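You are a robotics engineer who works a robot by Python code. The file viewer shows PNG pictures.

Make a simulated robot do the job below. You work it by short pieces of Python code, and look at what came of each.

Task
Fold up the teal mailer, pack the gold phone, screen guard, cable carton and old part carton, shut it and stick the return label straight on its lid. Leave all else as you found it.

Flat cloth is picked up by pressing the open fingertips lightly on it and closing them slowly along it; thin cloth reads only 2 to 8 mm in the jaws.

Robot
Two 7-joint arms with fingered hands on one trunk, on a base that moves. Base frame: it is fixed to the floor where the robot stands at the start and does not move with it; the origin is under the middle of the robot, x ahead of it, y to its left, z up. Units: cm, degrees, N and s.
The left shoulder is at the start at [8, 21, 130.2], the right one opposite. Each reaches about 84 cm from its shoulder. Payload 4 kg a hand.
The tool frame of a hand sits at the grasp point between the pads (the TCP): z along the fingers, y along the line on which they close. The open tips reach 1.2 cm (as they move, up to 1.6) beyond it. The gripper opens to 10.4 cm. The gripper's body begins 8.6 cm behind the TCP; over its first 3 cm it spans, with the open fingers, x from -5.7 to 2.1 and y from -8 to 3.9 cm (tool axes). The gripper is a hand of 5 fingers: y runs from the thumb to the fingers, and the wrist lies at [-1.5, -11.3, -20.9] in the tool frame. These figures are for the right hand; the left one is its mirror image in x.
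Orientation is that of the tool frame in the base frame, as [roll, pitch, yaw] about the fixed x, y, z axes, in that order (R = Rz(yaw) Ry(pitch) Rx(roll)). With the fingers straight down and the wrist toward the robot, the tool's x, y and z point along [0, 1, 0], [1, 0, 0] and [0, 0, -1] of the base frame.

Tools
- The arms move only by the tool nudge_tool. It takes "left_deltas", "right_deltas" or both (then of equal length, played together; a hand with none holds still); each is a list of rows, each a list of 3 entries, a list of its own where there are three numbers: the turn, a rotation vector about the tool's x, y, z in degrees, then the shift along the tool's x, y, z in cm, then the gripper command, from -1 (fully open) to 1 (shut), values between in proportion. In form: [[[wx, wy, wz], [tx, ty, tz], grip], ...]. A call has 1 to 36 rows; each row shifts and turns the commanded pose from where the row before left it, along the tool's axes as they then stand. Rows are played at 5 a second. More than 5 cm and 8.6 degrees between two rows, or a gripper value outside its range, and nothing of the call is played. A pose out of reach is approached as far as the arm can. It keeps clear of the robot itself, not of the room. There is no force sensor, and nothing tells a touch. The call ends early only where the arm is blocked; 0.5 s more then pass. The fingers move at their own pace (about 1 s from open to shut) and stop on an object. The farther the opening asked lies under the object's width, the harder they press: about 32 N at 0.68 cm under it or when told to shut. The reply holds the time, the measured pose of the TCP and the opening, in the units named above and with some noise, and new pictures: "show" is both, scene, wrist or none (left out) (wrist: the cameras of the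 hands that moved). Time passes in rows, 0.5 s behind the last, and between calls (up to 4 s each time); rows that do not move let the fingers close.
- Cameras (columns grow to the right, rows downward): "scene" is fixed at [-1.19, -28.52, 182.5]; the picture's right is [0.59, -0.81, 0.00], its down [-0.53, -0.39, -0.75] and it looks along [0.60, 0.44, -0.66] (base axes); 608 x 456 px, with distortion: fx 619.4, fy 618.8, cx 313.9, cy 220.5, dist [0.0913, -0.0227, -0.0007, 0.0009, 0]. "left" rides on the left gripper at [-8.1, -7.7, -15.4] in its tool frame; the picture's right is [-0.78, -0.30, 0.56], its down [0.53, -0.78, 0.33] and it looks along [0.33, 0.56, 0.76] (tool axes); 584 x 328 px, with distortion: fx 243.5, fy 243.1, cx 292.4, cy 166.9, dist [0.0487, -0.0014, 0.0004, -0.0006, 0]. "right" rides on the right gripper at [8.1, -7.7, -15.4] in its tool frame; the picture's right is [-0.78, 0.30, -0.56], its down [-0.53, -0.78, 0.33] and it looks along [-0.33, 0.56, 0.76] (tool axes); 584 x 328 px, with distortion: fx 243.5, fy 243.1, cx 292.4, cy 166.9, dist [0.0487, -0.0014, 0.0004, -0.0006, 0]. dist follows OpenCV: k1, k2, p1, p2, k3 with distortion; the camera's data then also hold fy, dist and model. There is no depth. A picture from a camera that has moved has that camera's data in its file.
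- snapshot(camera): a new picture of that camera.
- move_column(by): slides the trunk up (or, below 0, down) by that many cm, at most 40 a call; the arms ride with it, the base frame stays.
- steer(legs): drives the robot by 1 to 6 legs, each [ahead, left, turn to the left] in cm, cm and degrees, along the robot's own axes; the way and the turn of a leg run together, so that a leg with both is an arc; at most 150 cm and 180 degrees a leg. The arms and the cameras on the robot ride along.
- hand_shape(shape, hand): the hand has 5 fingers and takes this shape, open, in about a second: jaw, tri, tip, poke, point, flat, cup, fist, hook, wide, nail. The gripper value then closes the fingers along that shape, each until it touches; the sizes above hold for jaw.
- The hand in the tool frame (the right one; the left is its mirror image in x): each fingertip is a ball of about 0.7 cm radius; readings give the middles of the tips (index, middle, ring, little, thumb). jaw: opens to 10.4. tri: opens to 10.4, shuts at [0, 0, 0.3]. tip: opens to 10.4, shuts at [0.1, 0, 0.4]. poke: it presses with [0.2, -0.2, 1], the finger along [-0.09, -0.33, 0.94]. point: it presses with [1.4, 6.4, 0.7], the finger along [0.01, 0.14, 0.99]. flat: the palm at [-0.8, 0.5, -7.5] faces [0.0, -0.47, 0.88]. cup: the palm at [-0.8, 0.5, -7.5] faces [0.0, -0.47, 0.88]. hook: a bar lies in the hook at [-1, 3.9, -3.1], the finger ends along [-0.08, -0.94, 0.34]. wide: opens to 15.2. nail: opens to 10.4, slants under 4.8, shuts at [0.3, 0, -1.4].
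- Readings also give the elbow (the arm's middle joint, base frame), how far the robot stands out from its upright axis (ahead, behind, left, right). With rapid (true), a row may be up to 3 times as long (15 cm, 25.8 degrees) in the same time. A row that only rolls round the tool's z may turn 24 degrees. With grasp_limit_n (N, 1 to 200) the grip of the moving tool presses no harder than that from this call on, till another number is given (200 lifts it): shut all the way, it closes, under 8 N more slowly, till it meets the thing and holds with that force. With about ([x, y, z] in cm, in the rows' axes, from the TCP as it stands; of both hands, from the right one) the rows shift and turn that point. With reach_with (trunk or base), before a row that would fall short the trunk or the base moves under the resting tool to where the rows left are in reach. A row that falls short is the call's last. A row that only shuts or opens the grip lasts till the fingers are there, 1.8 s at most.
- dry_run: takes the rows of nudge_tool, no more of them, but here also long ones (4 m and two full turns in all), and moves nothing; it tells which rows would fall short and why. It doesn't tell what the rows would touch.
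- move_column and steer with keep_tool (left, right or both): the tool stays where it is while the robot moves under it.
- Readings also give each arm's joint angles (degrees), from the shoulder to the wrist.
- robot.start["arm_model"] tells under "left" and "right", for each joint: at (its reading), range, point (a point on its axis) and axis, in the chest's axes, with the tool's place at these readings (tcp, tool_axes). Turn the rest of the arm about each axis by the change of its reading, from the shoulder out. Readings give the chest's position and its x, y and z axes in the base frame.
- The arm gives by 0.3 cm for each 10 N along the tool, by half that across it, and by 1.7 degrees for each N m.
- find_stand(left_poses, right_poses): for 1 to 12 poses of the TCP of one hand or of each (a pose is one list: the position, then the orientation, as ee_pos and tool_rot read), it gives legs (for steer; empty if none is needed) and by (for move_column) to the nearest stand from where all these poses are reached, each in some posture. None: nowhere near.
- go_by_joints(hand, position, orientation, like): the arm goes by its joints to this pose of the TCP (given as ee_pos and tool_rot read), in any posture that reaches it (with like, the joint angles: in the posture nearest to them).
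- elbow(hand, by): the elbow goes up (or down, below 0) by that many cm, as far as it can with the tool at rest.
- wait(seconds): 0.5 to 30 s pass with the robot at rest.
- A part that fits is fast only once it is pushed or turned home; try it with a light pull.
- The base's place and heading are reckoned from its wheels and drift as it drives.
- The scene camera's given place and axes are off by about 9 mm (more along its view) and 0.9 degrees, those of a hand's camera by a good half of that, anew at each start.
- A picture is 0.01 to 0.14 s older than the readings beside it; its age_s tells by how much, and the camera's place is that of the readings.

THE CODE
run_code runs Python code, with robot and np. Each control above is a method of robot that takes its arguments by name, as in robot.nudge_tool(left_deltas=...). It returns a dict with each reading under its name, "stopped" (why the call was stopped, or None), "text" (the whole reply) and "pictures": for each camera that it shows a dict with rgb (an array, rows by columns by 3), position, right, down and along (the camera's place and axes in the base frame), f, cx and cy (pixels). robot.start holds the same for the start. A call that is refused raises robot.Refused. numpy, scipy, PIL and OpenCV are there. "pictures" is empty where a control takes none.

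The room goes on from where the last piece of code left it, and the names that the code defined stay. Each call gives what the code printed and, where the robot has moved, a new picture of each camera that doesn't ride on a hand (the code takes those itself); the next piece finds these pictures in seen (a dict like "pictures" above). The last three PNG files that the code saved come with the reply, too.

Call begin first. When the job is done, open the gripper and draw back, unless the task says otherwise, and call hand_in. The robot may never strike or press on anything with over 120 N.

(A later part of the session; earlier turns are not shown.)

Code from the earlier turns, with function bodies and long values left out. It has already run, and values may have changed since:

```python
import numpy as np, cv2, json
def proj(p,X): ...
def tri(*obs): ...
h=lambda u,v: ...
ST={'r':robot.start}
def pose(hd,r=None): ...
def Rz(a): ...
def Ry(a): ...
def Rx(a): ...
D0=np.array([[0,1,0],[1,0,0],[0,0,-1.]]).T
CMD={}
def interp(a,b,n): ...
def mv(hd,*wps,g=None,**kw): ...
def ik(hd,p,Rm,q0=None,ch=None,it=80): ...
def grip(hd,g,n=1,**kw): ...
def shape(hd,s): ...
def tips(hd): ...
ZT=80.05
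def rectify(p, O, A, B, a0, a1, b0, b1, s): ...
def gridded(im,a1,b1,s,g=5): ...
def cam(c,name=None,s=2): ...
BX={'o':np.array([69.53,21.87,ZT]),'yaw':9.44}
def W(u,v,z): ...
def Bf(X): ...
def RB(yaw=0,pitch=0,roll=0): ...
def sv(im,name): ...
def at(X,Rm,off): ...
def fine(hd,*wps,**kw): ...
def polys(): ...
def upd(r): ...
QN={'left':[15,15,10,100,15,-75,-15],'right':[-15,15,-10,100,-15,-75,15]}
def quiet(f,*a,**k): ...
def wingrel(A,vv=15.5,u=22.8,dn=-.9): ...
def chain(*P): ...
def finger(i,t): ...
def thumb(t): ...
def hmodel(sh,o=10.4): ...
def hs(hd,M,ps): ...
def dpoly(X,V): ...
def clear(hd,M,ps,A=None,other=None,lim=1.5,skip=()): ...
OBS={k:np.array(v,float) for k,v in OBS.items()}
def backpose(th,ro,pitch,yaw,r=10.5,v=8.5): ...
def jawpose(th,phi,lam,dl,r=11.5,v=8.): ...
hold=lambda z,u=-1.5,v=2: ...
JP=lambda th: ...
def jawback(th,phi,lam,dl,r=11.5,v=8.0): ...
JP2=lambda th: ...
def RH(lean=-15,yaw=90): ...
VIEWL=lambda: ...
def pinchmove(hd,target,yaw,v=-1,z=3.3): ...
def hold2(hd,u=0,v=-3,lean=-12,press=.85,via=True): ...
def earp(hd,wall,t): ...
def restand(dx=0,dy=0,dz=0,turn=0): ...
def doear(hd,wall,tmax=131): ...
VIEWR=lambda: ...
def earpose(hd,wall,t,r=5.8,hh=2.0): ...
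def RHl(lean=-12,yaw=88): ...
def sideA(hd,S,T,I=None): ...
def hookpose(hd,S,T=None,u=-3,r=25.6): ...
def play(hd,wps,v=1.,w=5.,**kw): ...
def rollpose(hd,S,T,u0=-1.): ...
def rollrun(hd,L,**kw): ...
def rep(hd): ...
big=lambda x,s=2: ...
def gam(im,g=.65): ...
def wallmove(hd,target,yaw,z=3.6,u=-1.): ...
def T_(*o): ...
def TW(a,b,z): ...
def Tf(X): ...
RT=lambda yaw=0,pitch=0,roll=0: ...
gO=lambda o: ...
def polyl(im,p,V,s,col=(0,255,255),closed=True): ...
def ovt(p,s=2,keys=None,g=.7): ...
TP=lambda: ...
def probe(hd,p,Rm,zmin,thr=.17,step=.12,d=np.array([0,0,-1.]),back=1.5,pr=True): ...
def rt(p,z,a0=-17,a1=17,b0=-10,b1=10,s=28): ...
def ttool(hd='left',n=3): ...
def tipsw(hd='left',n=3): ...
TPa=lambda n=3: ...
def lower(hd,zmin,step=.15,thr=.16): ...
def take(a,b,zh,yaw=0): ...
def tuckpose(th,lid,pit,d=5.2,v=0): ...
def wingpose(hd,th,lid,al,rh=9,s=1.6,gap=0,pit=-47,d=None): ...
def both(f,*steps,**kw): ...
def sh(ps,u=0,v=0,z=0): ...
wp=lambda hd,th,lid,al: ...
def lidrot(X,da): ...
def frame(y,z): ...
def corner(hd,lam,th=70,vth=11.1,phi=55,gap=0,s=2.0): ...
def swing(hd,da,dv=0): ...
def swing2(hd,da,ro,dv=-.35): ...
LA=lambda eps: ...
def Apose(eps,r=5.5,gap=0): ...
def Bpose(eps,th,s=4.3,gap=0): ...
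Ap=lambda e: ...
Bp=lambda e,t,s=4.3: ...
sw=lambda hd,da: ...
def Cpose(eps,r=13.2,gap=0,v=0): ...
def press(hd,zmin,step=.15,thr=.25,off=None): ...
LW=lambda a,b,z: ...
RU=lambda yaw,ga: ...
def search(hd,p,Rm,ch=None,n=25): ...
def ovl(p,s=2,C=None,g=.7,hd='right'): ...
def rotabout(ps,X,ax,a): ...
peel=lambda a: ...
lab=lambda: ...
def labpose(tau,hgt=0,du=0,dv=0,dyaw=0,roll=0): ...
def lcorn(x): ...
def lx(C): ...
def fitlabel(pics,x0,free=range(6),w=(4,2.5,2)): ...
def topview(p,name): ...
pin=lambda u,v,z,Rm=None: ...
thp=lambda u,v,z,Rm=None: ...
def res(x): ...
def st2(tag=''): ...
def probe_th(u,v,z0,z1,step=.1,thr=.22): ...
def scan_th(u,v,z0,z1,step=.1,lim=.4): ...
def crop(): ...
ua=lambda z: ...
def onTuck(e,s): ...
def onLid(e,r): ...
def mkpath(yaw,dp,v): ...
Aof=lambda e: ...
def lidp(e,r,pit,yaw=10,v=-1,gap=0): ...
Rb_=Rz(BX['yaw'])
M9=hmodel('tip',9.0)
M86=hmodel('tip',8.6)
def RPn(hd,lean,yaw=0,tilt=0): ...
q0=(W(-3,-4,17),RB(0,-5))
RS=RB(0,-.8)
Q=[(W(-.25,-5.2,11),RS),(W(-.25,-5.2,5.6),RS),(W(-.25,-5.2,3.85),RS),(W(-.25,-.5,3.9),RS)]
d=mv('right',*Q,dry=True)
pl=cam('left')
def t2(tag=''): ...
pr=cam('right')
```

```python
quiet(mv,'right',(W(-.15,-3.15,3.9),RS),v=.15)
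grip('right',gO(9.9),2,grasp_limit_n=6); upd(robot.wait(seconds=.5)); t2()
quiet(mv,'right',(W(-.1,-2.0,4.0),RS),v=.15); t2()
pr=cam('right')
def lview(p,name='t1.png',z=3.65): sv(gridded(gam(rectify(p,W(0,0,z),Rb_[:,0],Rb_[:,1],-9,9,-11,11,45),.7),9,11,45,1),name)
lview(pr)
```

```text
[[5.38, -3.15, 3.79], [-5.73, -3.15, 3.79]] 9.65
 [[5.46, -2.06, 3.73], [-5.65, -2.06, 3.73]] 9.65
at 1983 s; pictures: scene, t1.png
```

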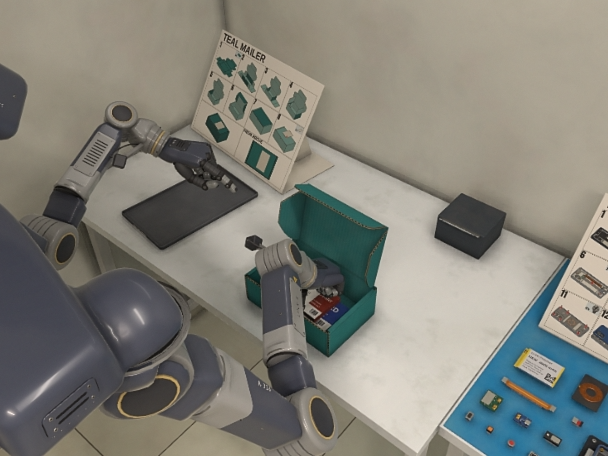

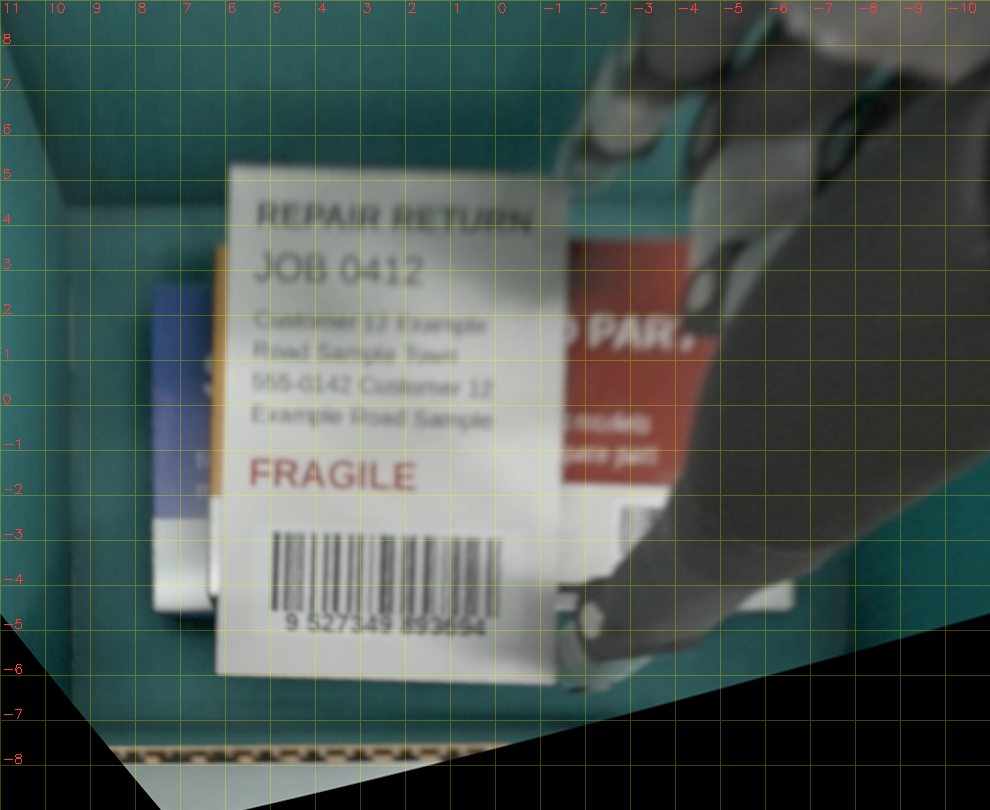

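```python
quiet(mv,'right',(W(-.35,-2.4,4.0),RS),v=.15)
grip('right',gO(9.3),2); upd(robot.wait(seconds=.5)); t2()
quiet(mv,'right',(W(-.35,-1.3,4.0),RS),v=.15); t2()
pr=cam('right'); lview(pr)
```

```text
[[4.91, -2.51, 3.55], [-5.81, -2.51, 3.63]] 9.48
 [[5.03, -1.43, 3.46], [-5.69, -1.43, 3.54]] 9.48
at 1988 s; pictures: scene, t1.png
```

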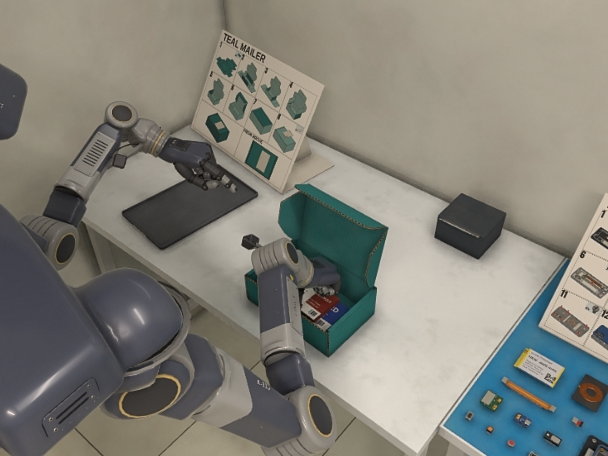

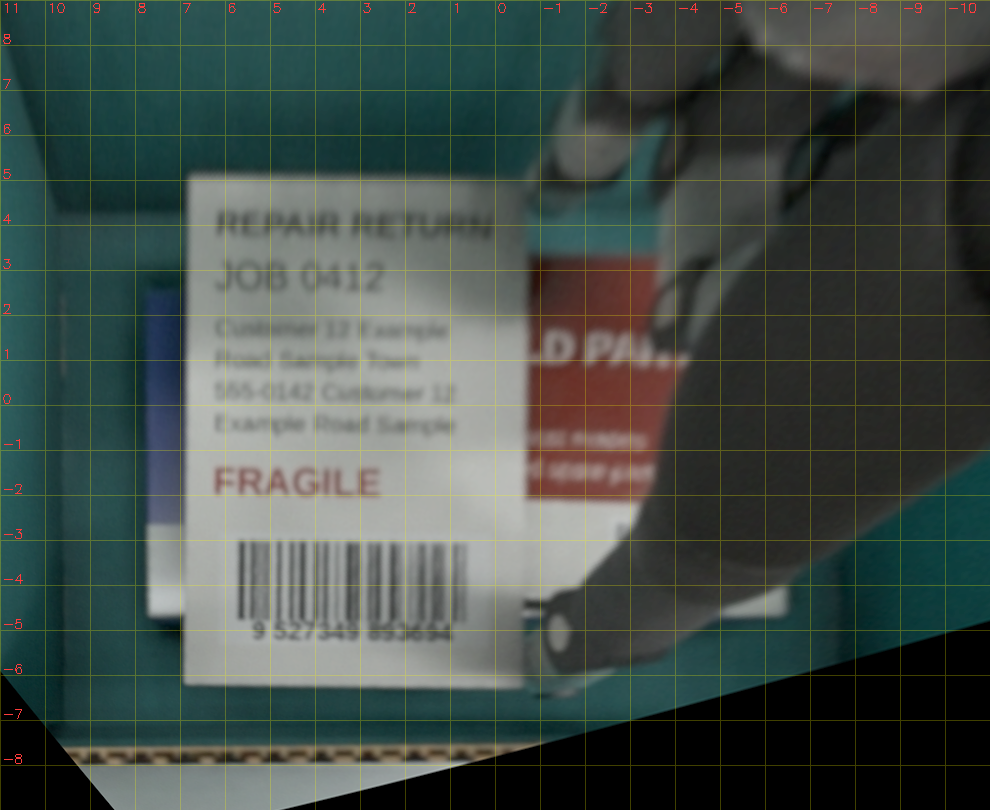

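```python
quiet(mv,'right',(W(-.4,-0.85,4.0),RS),v=.15); t2()
quiet(mv,'right',(W(-.35,-2.7,4.0),RS),(W(-.3,-2.7,3.2),RS),v=.4); t2()
grip('right',gO(7.4),3,grasp_limit_n=4); upd(robot.wait(seconds=.5)); t2()
quiet(mv,'right',(W(-.3,-5.1,3.2),RS),v=.25); t2()
grip('right',gO(9.3),3); upd(robot.wait(seconds=.5)); t2()
quiet(mv,'right',(W(-.3,-5.1,9),RS),v=.6)
pr=cam('right'); lview(pr); sv(gam(big(pr),.7),'r.png')
```

```text
[[4.97, -0.94, 3.53], [-5.75, -0.94, 3.61]] 9.48
 [[5.18, -2.8, 2.69], [-5.54, -2.78, 2.77]] 9.48
 [[4.23, -2.79, 2.79], [-4.78, -2.8, 2.76]] 7.85
 [[4.11, -5.25, 2.89], [-4.9, -5.26, 2.86]] 7.85
 [[5.04, -5.27, 2.82], [-5.54, -5.27, 2.88]] 9.42
at 2000 s; pictures: scene, t1.png, r.png
```

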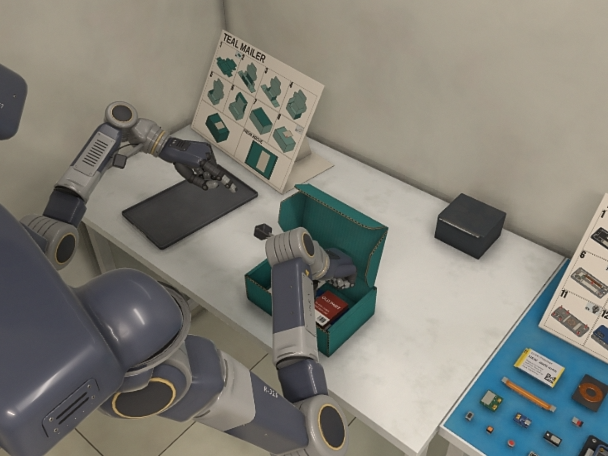

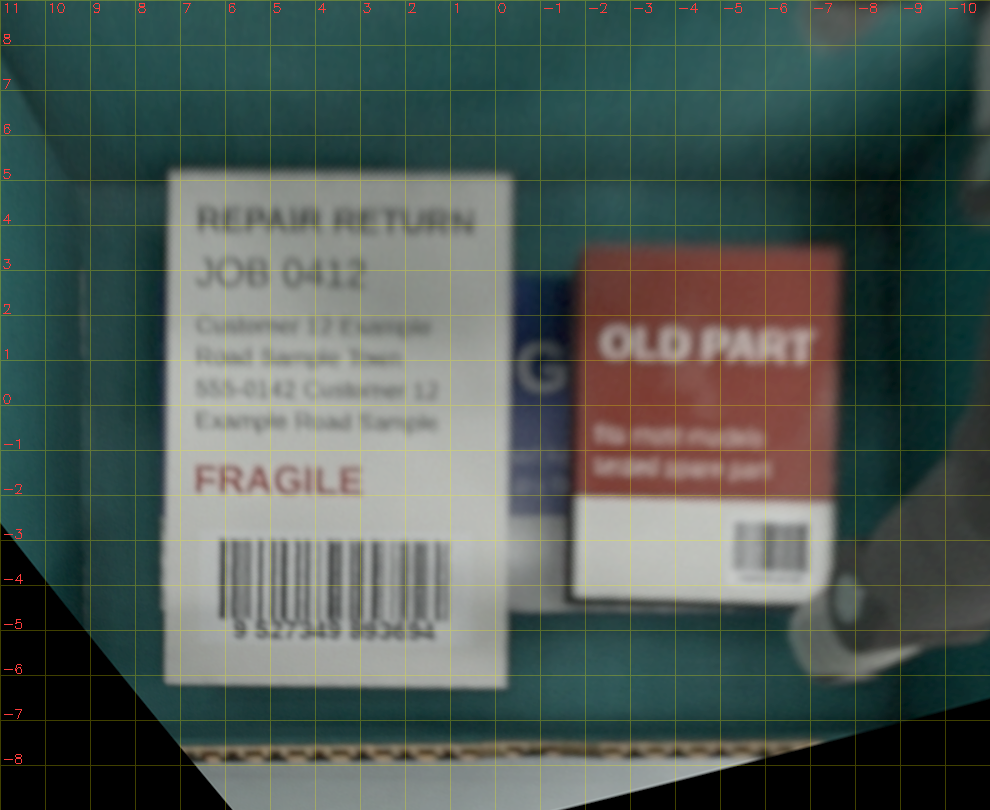

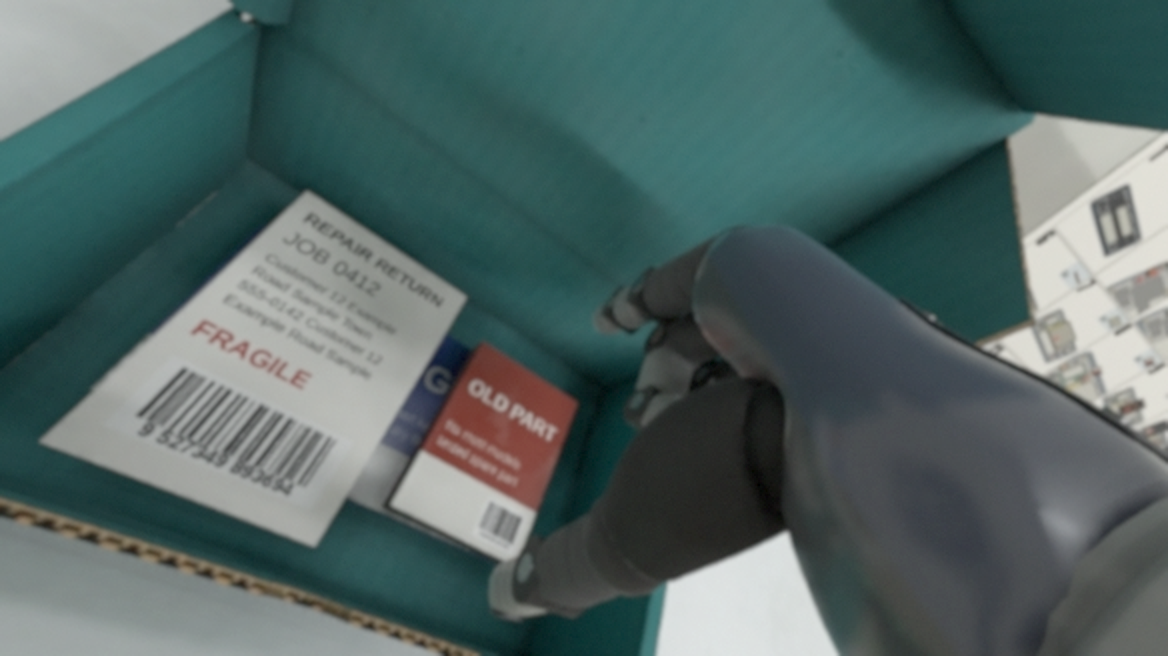

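```python
quiet(mv,'right',(W(-.3,-4.7,6),RS),(W(-.3,-4.7,3.25),RS),v=.5); t2()
grip('right',gO(7.4),3,grasp_limit_n=4); upd(robot.wait(seconds=.5)); t2()
quiet(mv,'right',(W(-.3,-5.7,3.25),RS),v=.2); t2()
grip('right',gO(9.3),3); upd(robot.wait(seconds=.5)); t2()
quiet(mv,'right',(W(-.3,-5.6,9),RS),v=.6)
pr=cam('right'); lview(pr)
quiet(mv,'right',(W(-1,-3,12),RS),(W(-3,0,15),RB(0,-8)),v=1.2)
q=at(W(-1.5,3.5,13),RPn('right',15),[0,0,.3]); d=mv('right',q,dry=True); print(d[:200])
print([clear('right',M9,x,lim=1.2) for x in interp(CMD['right'],q,6)])
```

```text
[[5.11, -4.82, 2.79], [-5.47, -4.83, 2.85]] 9.42
 [[4.26, -4.8, 2.83], [-4.85, -4.73, 2.83]] 7.74
 [[4.19, -5.69, 2.71], [-4.92, -5.62, 2.71]] 7.73
 [[5.05, -5.61, 2.81], [-5.71, -5.54, 2.69]] 9.39
every row is in reach
right fingertips at the last pose, as now bent (base frame): [[68.6, 31.7, 92.7], [67.5, 26.1, 97.9], [68.7, 25.6, 99.2], [69.7, 25.3, 100.0], [67.3, 20.9, 92.9]]
[{}, {}, {}, {}, {}, {}]
at 2013 s; pictures: scene, t1.png
```

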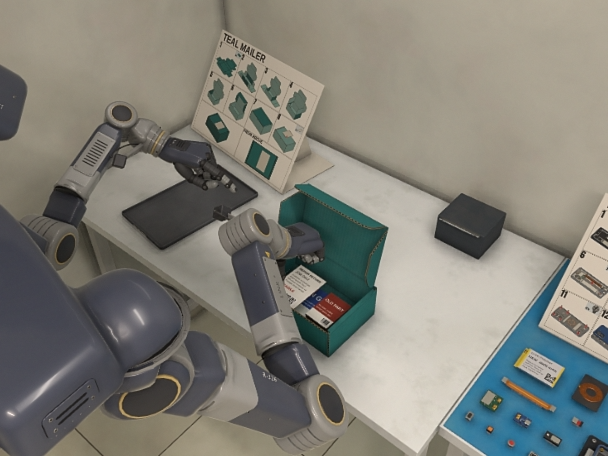

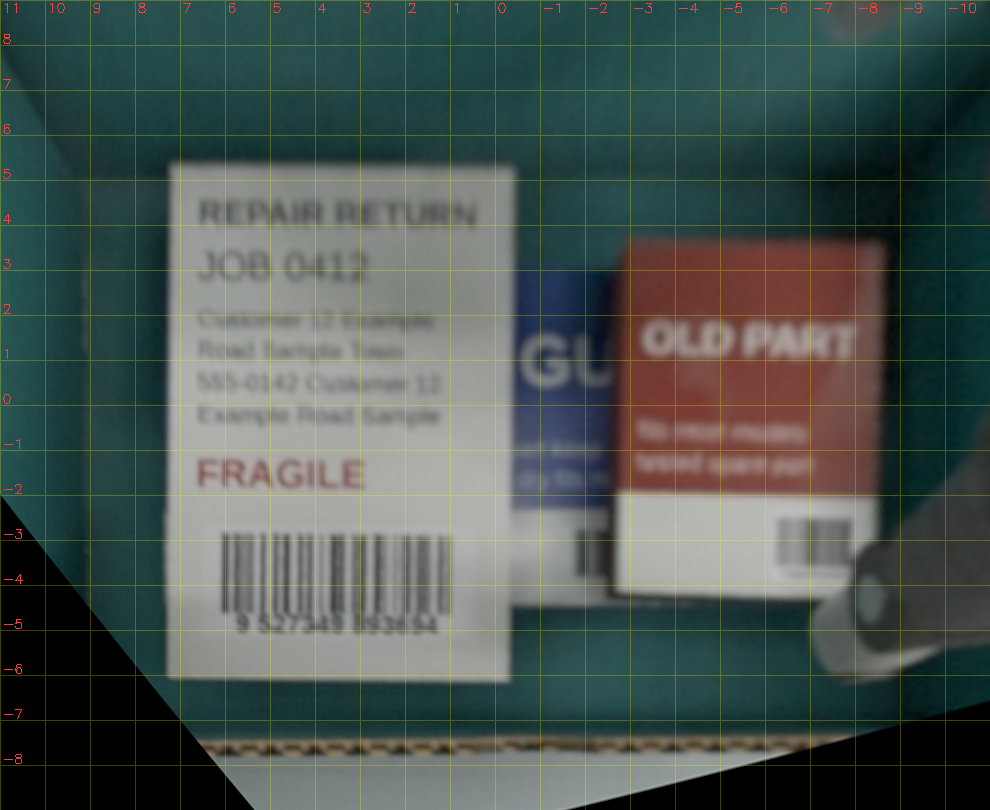

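```python
q=(W(-3,-22,17),RB(55,-20)); m=(W(-5,-6,20),RB(20,-12)); d=mv('right',m,q,dry=True); print(d[:100]); print([clear('right',M9,x,lim=1.2) for x in interp(CMD['right'],m,3)+interp(m,q,5)])
assert d.startswith('every'); quiet(mv,'right',m,q,v=2,w=6); print(ST['r']['right_joint angles'])
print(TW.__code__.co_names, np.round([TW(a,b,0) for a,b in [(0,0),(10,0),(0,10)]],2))
RL=lambda yaw,lean=15: Rz(yaw)@Ry(-lean)@Rz(-90)@D0      # yaw = direction of the label's long axis
q=(np.array([62,59,93.]),RL(36)); d=mv('left',q,dry=True); print(d[:200])
if d.startswith('every'):
    quiet(mv,'left',q,v=2,w=6); shape('left','tip'); grip('left',gO(8.5),1,grasp_limit_n=4); upd(robot.wait(seconds=.5))
    pa=cam('left'); sv(gam(big(pa),.6),'l.png'); print(ST['r']['left_joint angles'],np.round(ttool('left')[[0,4]],2),ST['r']['left_opening'])
    sv(gridded(gam(rectify(pa,np.array([62,59,81.2]),np.array([1.,0,0]),np.array([0,1.,0]),-10,10,-10,10,45),.6),10,10,45,1),'t1.png')
```

```text
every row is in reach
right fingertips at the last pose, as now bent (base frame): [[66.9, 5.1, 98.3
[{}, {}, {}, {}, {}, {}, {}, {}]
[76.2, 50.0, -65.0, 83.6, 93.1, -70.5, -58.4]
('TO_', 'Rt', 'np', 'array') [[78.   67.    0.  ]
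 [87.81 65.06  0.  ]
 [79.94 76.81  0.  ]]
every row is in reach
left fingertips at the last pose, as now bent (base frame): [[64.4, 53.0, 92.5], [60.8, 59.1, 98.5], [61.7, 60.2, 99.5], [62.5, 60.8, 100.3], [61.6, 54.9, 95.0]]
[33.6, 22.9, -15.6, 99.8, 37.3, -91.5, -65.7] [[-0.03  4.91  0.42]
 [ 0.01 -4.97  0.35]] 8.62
at 2024 s; pictures: scene, l.png, t1.png
```

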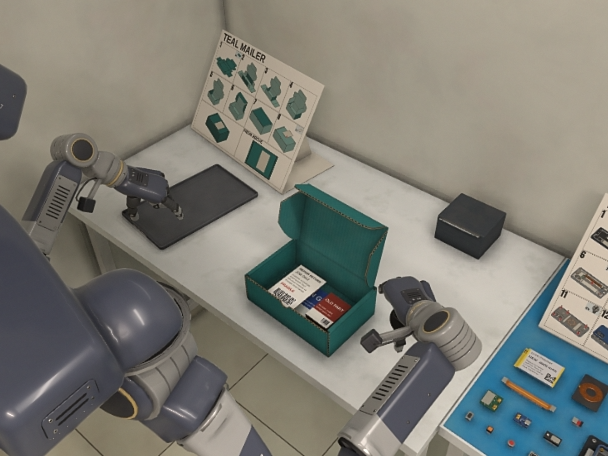

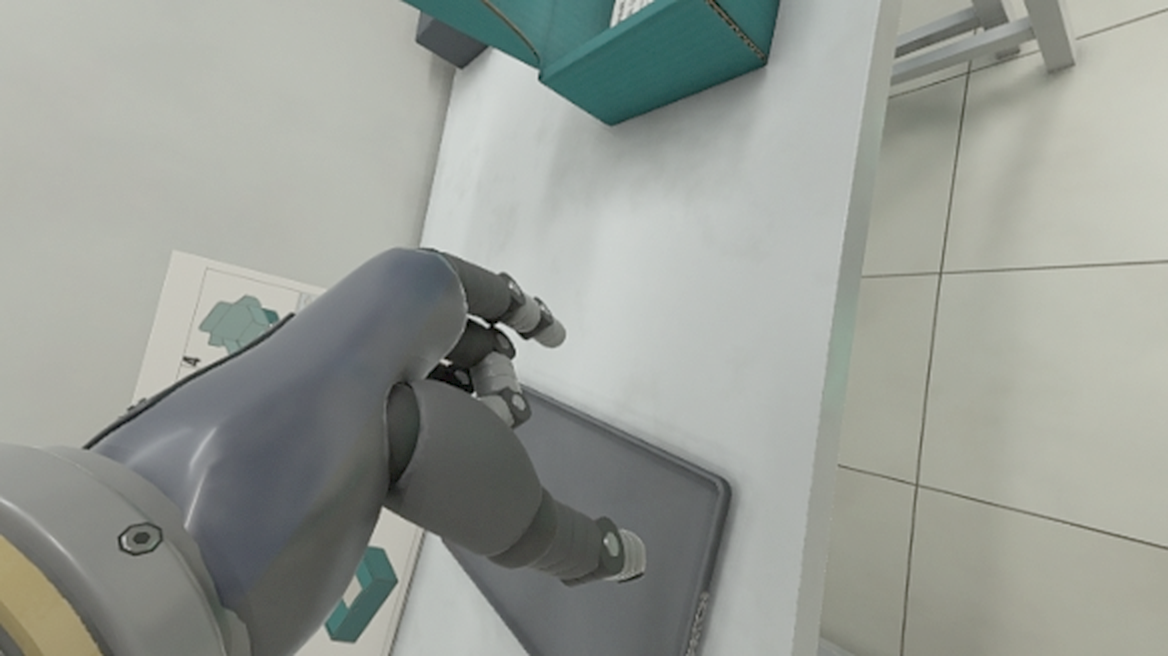

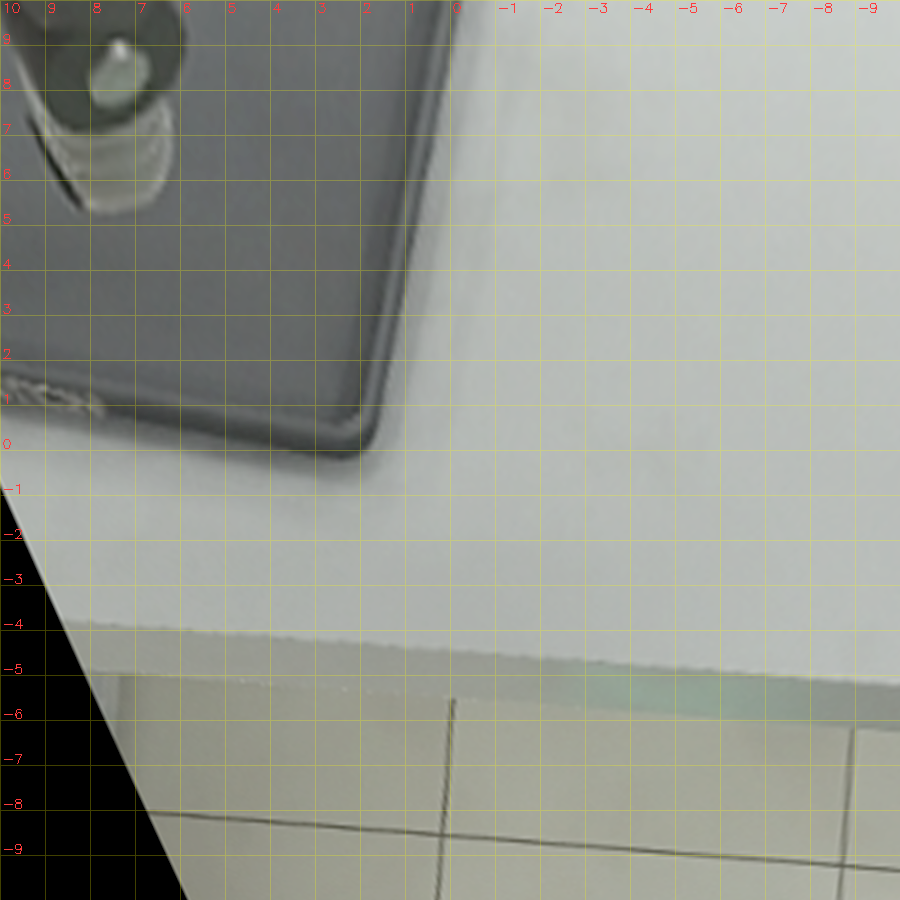

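```python
IO=np.array([-0.03,4.91,0.38]); RK=RL(34)
def scan(hd,X,Rm,off,i,z0,z1,step=.1,lim=.28):
    quiet(fine,hd,at([*X,z0+ZT+.3],Rm,off),v=1.5); log=[]
    for z in np.arange(z0,z1-.01,-step):
        quiet(mv,hd,at([*X,z+ZT],Rm,off)); t=tips(hd); log.append([z,t[i][2]-ZT,pose(hd)[0][2]-CMD[hd][0][2],t[4][2]-ZT])
        if len(log)>4 and np.mean([l[1]-l[0] for l in log[-2:]])-np.mean([l[1]-l[0] for l in log[:3]])>lim: break
    print(np.round(log,2).T); quiet(mv,hd,at([*X,z0+ZT+1],Rm,off),v=1)
d=mv('left',at([67,60.0,81.2],RK,IO),dry=True); print(d[:200]); assert d.startswith('every')
scan('left',(67,60.0),RK,IO,0,2.5,1.2)
pa=cam('left'); sv(gam(big(pa),.6),'l.png')
scan('left',(66,57.5),RK,IO,0,1.5,0.3)
```

```text
every row is in reach
left fingertips at the last pose, as now bent (base frame): [[67.0, 59.9, 81.1], [63.5, 64.0, 86.2], [64.4, 65.0, 87.4], [65.1, 65.8, 88.3], [61.4, 68.1, 81.0]]
[[ 2.5   2.4   2.3   2.2   2.1   2.    1.9   1.8   1.7   1.6   1.5   1.4   1.3   1.2 ]
 [ 2.54  2.39  2.29  2.36  2.13  1.87  1.91  1.86  1.64  1.55  1.48  1.48  1.38  1.14]
 [ 0.05 -0.01 -0.    0.16  0.04 -0.13  0.01  0.06 -0.06 -0.1  -0.07  0.02  0.02 -0.07]
 [ 2.55  2.38  2.3   2.35  2.14  1.86  1.9   1.85  1.63  1.49  1.42  1.4   1.3   1.11]]
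[[ 1.5   1.4   1.3   1.2   1.1   1.    0.9   0.8   0.7   0.6   0.5   0.4 ]
 [ 1.41  1.21  1.26  1.07  0.98  0.85  0.75  0.71  0.67  0.63  0.77  0.76]
 [-0.07 -0.17 -0.02 -0.11 -0.1  -0.13 -0.11 -0.04  0.05  0.14  0.23  0.33]
 [ 1.46  1.26  1.31  1.12  1.03  0.9   0.84  0.8   0.71  0.76  0.85  0.86]]
at 2045 s; pictures: scene, l.png
```

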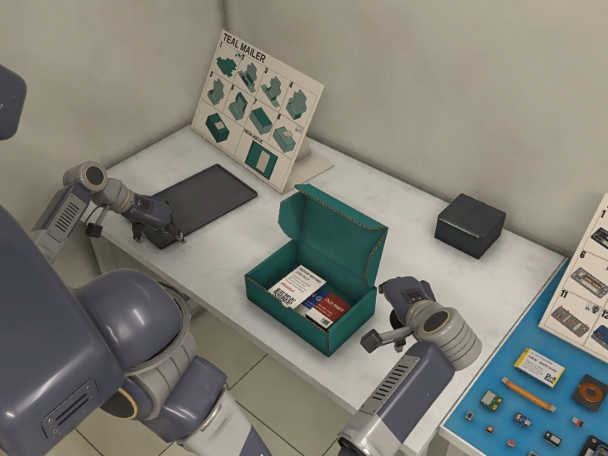

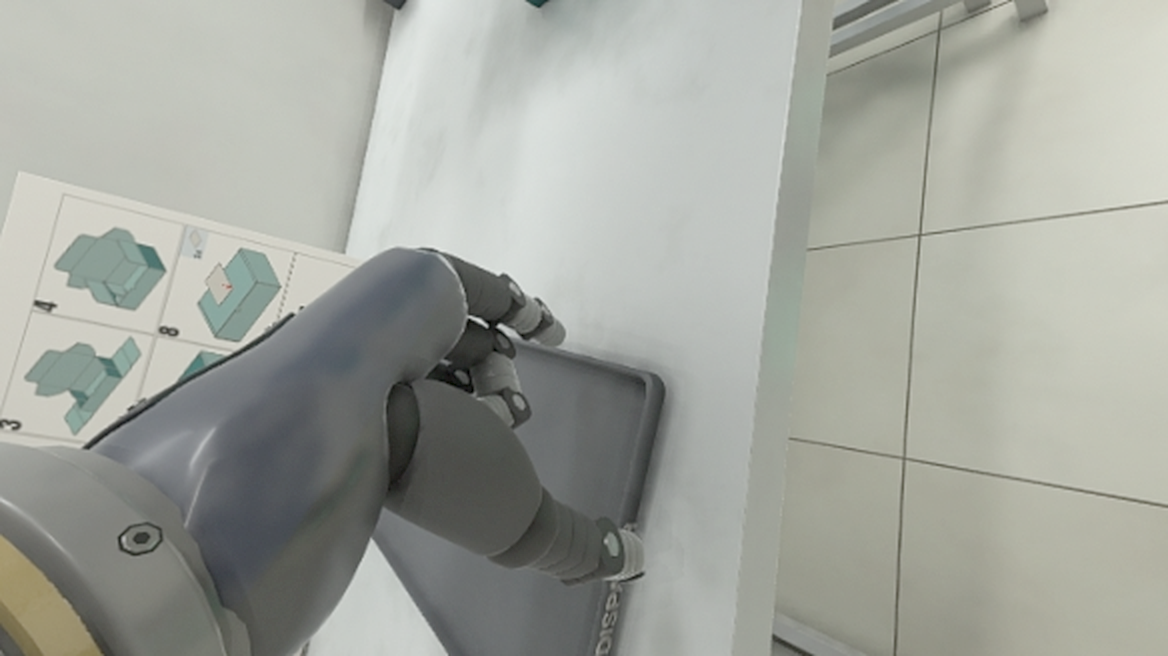

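```python
quiet(mv,'left',(np.array([63,61.5,85.]),RK),v=1.5); upd(robot.wait(seconds=.5)); pb=cam('left')
quiet(mv,'left',(np.array([62,59,93.]),RL(36)),v=1.5); upd(robot.wait(seconds=.5)); pc=cam('left')
ims=[gridded(gam(rectify(p,np.array([64,62,81.2]),np.array([1.,0,0]),np.array([0,1.,0]),-5,6,-4,5,45),.6),6,5,45,1) for p in (pa,pb,pc)]
sv(np.hstack(ims),'t1.png'); print([np.round(p['position'],1) for p in (pa,pb,pc)])
```

```text
[array([49. , 63.5, 96.7]), array([48. , 61. , 97.9]), array([ 46.8,  57.9, 105.7])]
at 2049 s; pictures: scene, t1.png
```

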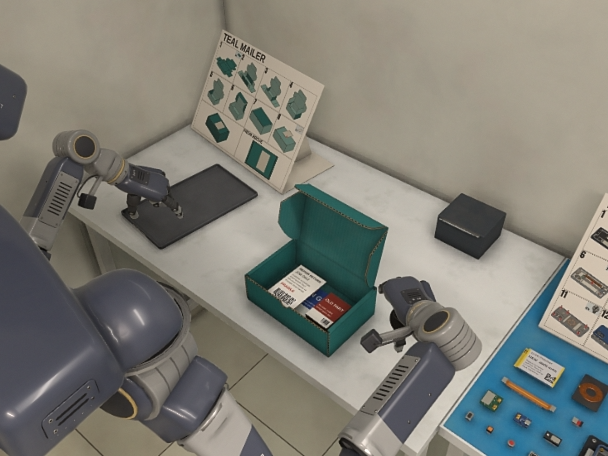

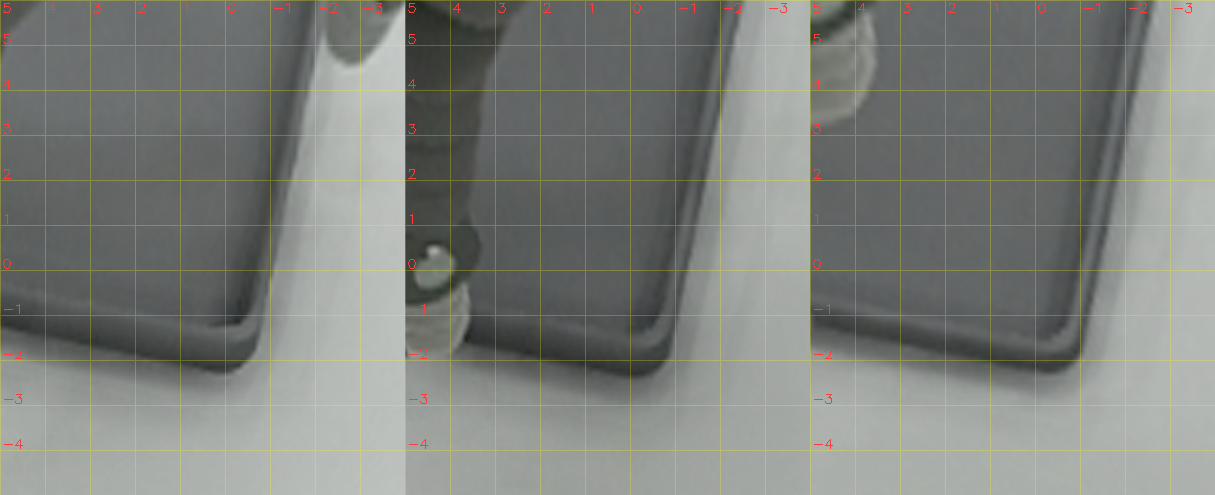

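```python
scan('left',(67,60.6),RK,IO,0,2.4,1.2,lim=.2)
```

```text
[[ 2.4   2.3   2.2   2.1   2.    1.9   1.8   1.7   1.6   1.5   1.4   1.3 ]
 [ 2.43  2.29  2.24  2.01  2.06  1.84  1.79  1.71  1.54  1.55  1.53  1.7 ]
 [ 0.01 -0.02  0.03 -0.1   0.05 -0.07 -0.02 -0.02 -0.06  0.05  0.1   0.35]
 [ 2.43  2.31  2.26  2.03  2.08  1.86  1.81  1.7   1.55  1.55  1.48  1.63]]
at 2059 s; pictures: scene
```

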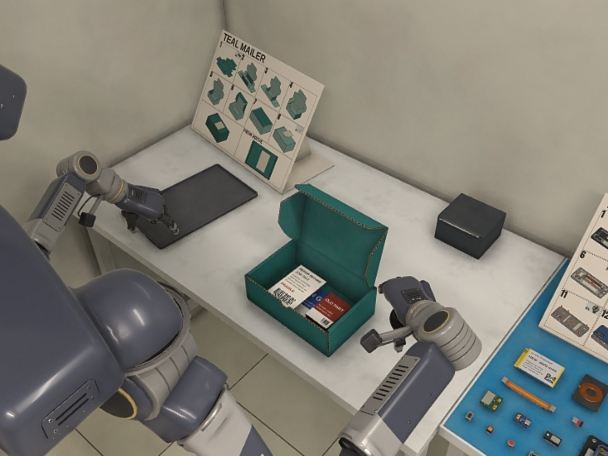

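```python
RG=RL(BX['yaw']-.5); CO=np.array([0,0,.35])
lp=lambda u,v,z,Rm=None: at(W(u,v,z),RG if Rm is None else Rm,CO)
Q=[(np.array([62,58,97.]),RL(30)),lp(-4,8,17),lp(-2,3.5,13),lp(-.45,3.47,9),lp(-.45,3.47,5.5),lp(-.45,3.47,3.55)]
cur=CMD['left']
for q in Q: print([clear('left',M86,x,lim=1.0) for x in interp(cur,q,3)]); cur=q
d=mv('left',*Q,dry=True); print(d[:200]); assert d.startswith('every')
quiet(mv,'left',*Q[:3],v=2,w=5); quiet(fine,'left',Q[3],v=1); pa=cam('left'); quiet(fine,'left',Q[4],v=.8); pl=cam('left')
def tl(tag=''): print(tag,np.round([Bf(t) for t in tips('left')[[0,4]]],2).tolist(),ST['r']['left_opening'])
tl(); print(ST['r']['left_joint angles'])
sv(gam(big(pl),.7),'l.png'); lview(pl); lview(pa,'t2.png')
```

```text
[{}, {}, {}]
[{}, {}, {}]
[{}, {}, {}]
[{}, {}, {}]
[{}, {}, {'TL': (0.7, (0, -6, -2)), 'IL': (0.7, (0, -6, -2))}]
[{'TL': (0.8, (0, -6, -2)), 'IL': (0.7, (0, -6, -2))}, {'TL': (0.8, (0, -5, -3)), 'IL': (0.7, (0, -6, -2))}, {'TL': (0.9, (0, -5, -4)), 'IL': (0.7, (0, -6, -2))}]
every row is in reach
left fingertips at the last pose, as now bent (base frame): [[68.3, 21.2, 83.5], [68.5, 26.5, 88.7], [69.9, 26.6, 89.9], [70.9, 26.6, 90.8], [69.6, 31.0, 83.6]]
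 [[-0.61, -1.65, 5.4], [-0.49, 8.31, 5.39]] 8.5
[-6.3, 45.5, -26.2, 53.8, 49.8, -70.5, -79.5]
at 2070 s; pictures: scene, l.png, t1.png, t2.png
```

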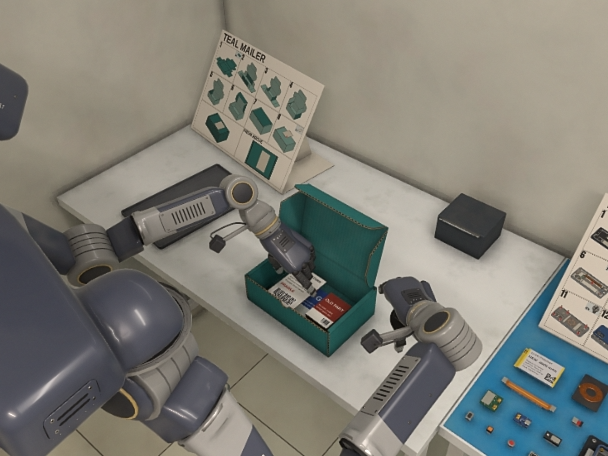

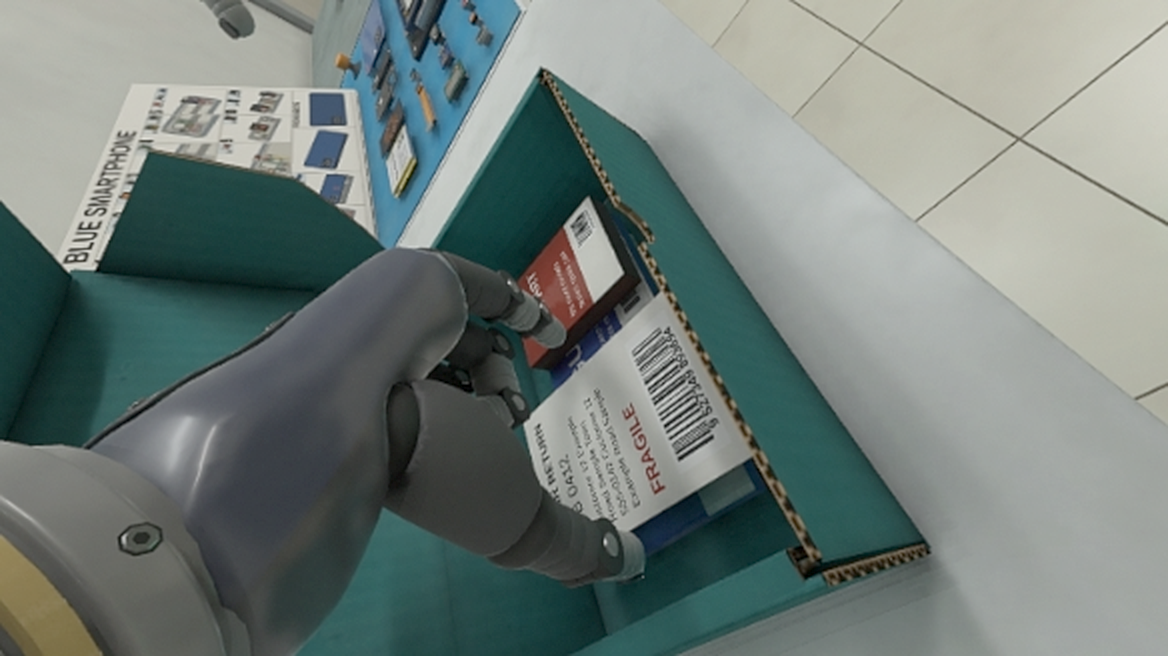

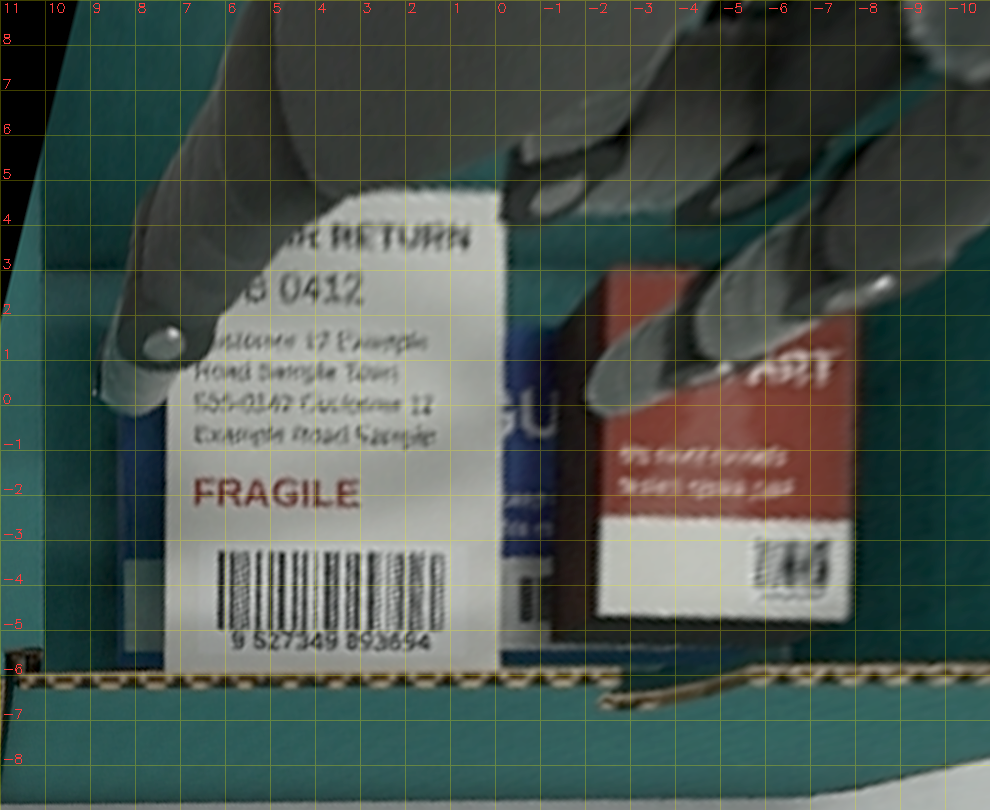

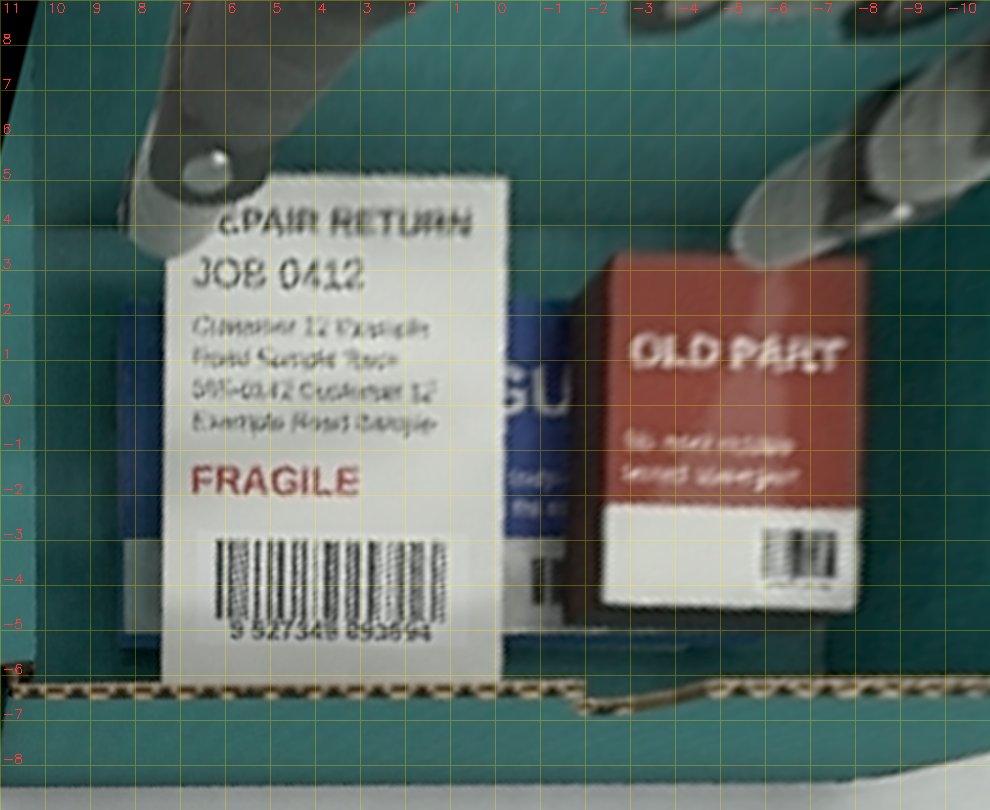

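```python
print('tips px',np.round(2*proj(pl,tips('left')[[0,4]])))
log=[];ims=[]
quiet(mv,'left',lp(-.5,3.6,3.6),v=.4); tl(); pb=cam('left')
for z in np.arange(3.3,1.9,-.1):
    quiet(mv,'left',lp(-.5,3.6,z)); t=tips('left'); log.append([z,t[0][2]-ZT,pose('left')[0][2]-CMD['left'][0][2],t[4][2]-ZT])
    if len(log)>4 and np.mean([l[2] for l in log[-2:]])-np.mean([l[2] for l in log[:3]])>.17: break
print(np.round(log,2).T); tl()
quiet(mv,'left',lp(-.5,3.6,3.4),v=.3); upd(robot.wait(seconds=.5)); tl(); pl=cam('left')
sv(gam(big(pl),.7),'l.png'); lview(pl,z=3.4)
print('tips px',np.round(2*proj(pl,tips('left')[[0,4]])))
```

```text
tips px [[545. 332.]
 [617. 556.]]
 [[-0.57, -1.42, 3.51], [-0.45, 8.53, 3.48]] 8.5
[[ 3.3   3.2   3.1   3.    2.9   2.8   2.7   2.6   2.5   2.4 ]
 [ 3.24  3.26  3.22  3.02  2.88  2.79  2.73  2.86  2.73  2.78]
 [-0.06  0.06  0.12  0.02 -0.02 -0.01  0.03  0.12  0.23  0.34]
 [ 3.21  3.23  3.19  2.99  2.85  2.76  2.7   2.67  2.68  2.66]]
 [[-0.52, -1.27, 2.78], [-0.39, 8.69, 2.66]] 8.78
 [[-0.6, -1.41, 3.26], [-0.4, 8.47, 3.22]] 8.64
tips px [[545. 336.]
 [614. 559.]]
at 2079 s; pictures: scene, l.png, t1.png
```

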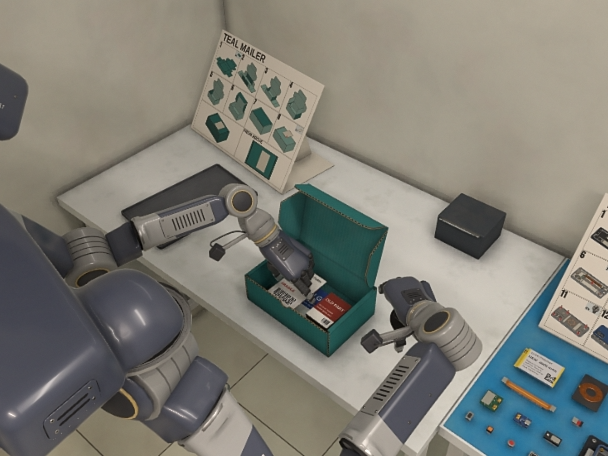

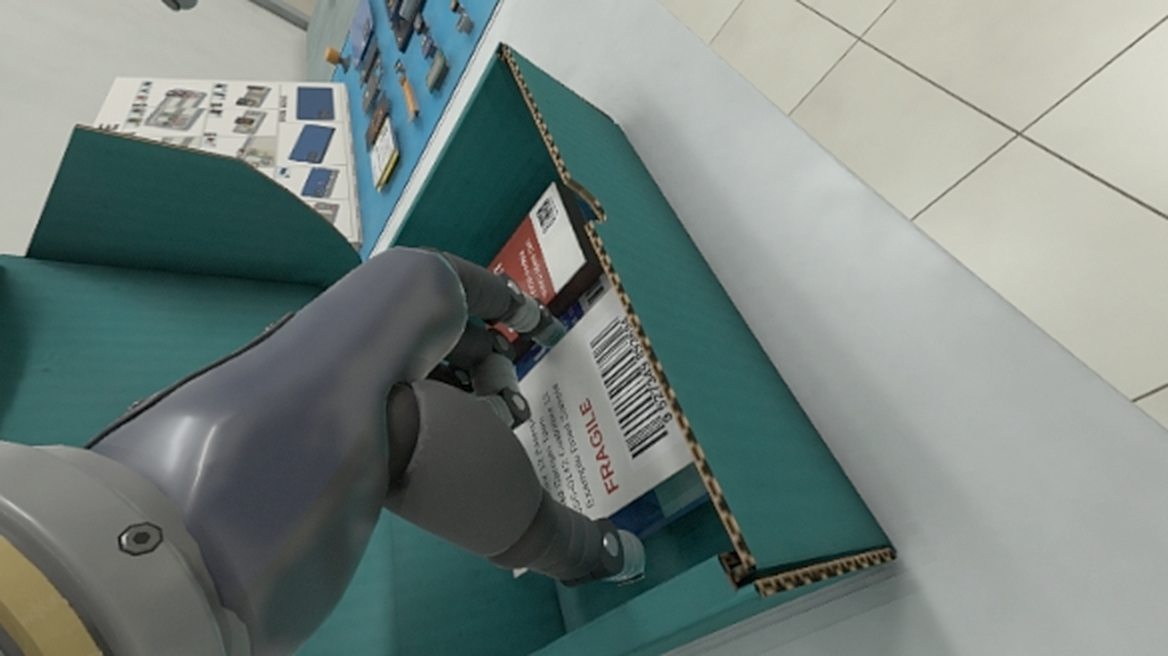

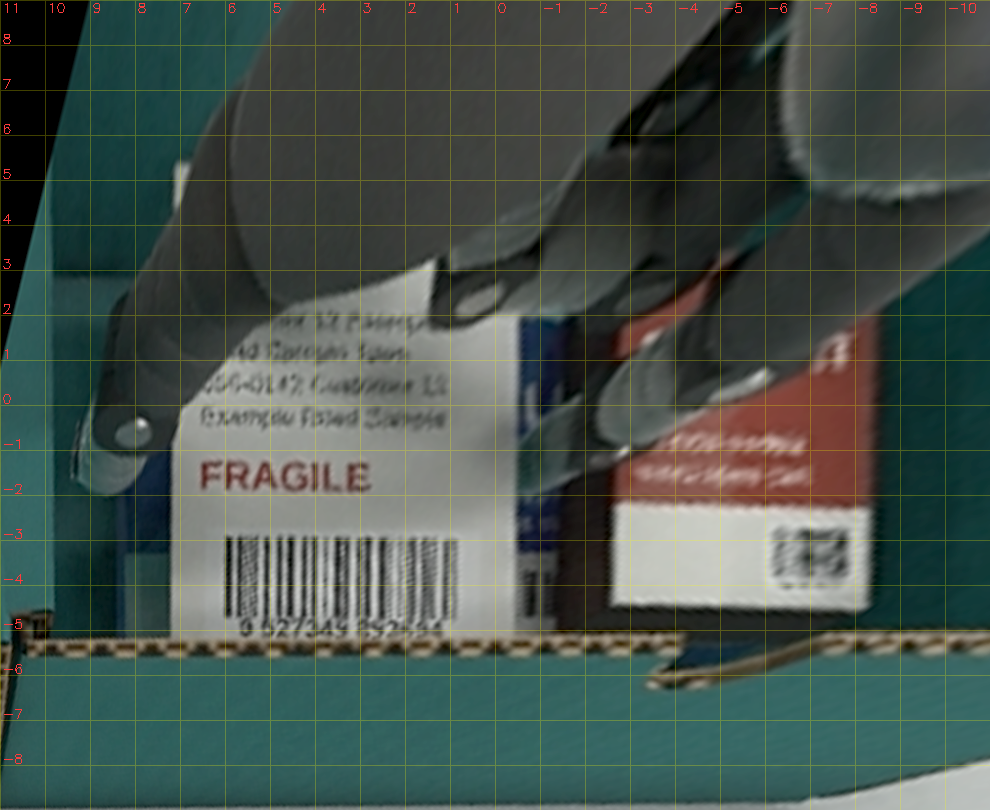

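```python
quiet(mv,'left',lp(-.35,3.45,3.6),v=.2); upd(robot.wait(seconds=.5)); tl()
grip('left',gO(7.9),1,grasp_limit_n=2); tl()
grip('left',gO(6.9),3,grasp_limit_n=2); upd(robot.wait(seconds=.5)); tl()
p1=cam('left')
quiet(mv,'left',lp(-.35,3.45,4.6),v=.15); upd(robot.wait(seconds=1)); tl()
pl=cam('left'); sv(np.hstack([gam(big(p1),.7)[150:,400:984],gam(big(pl),.7)[150:,400:984]]),'l.png')
```

```text
[[-0.54, -1.55, 3.5], [-0.35, 8.32, 3.46]] 8.64
 [[-0.55, -1.11, 3.5], [-0.5, 8.09, 3.56]] 8.0
 [[-0.49, -0.48, 3.4], [-0.55, 7.77, 3.55]] 6.83
 [[-0.38, -0.4, 4.38], [-0.44, 7.85, 4.53]] 6.82
at 2086 s; pictures: scene, l.png
```

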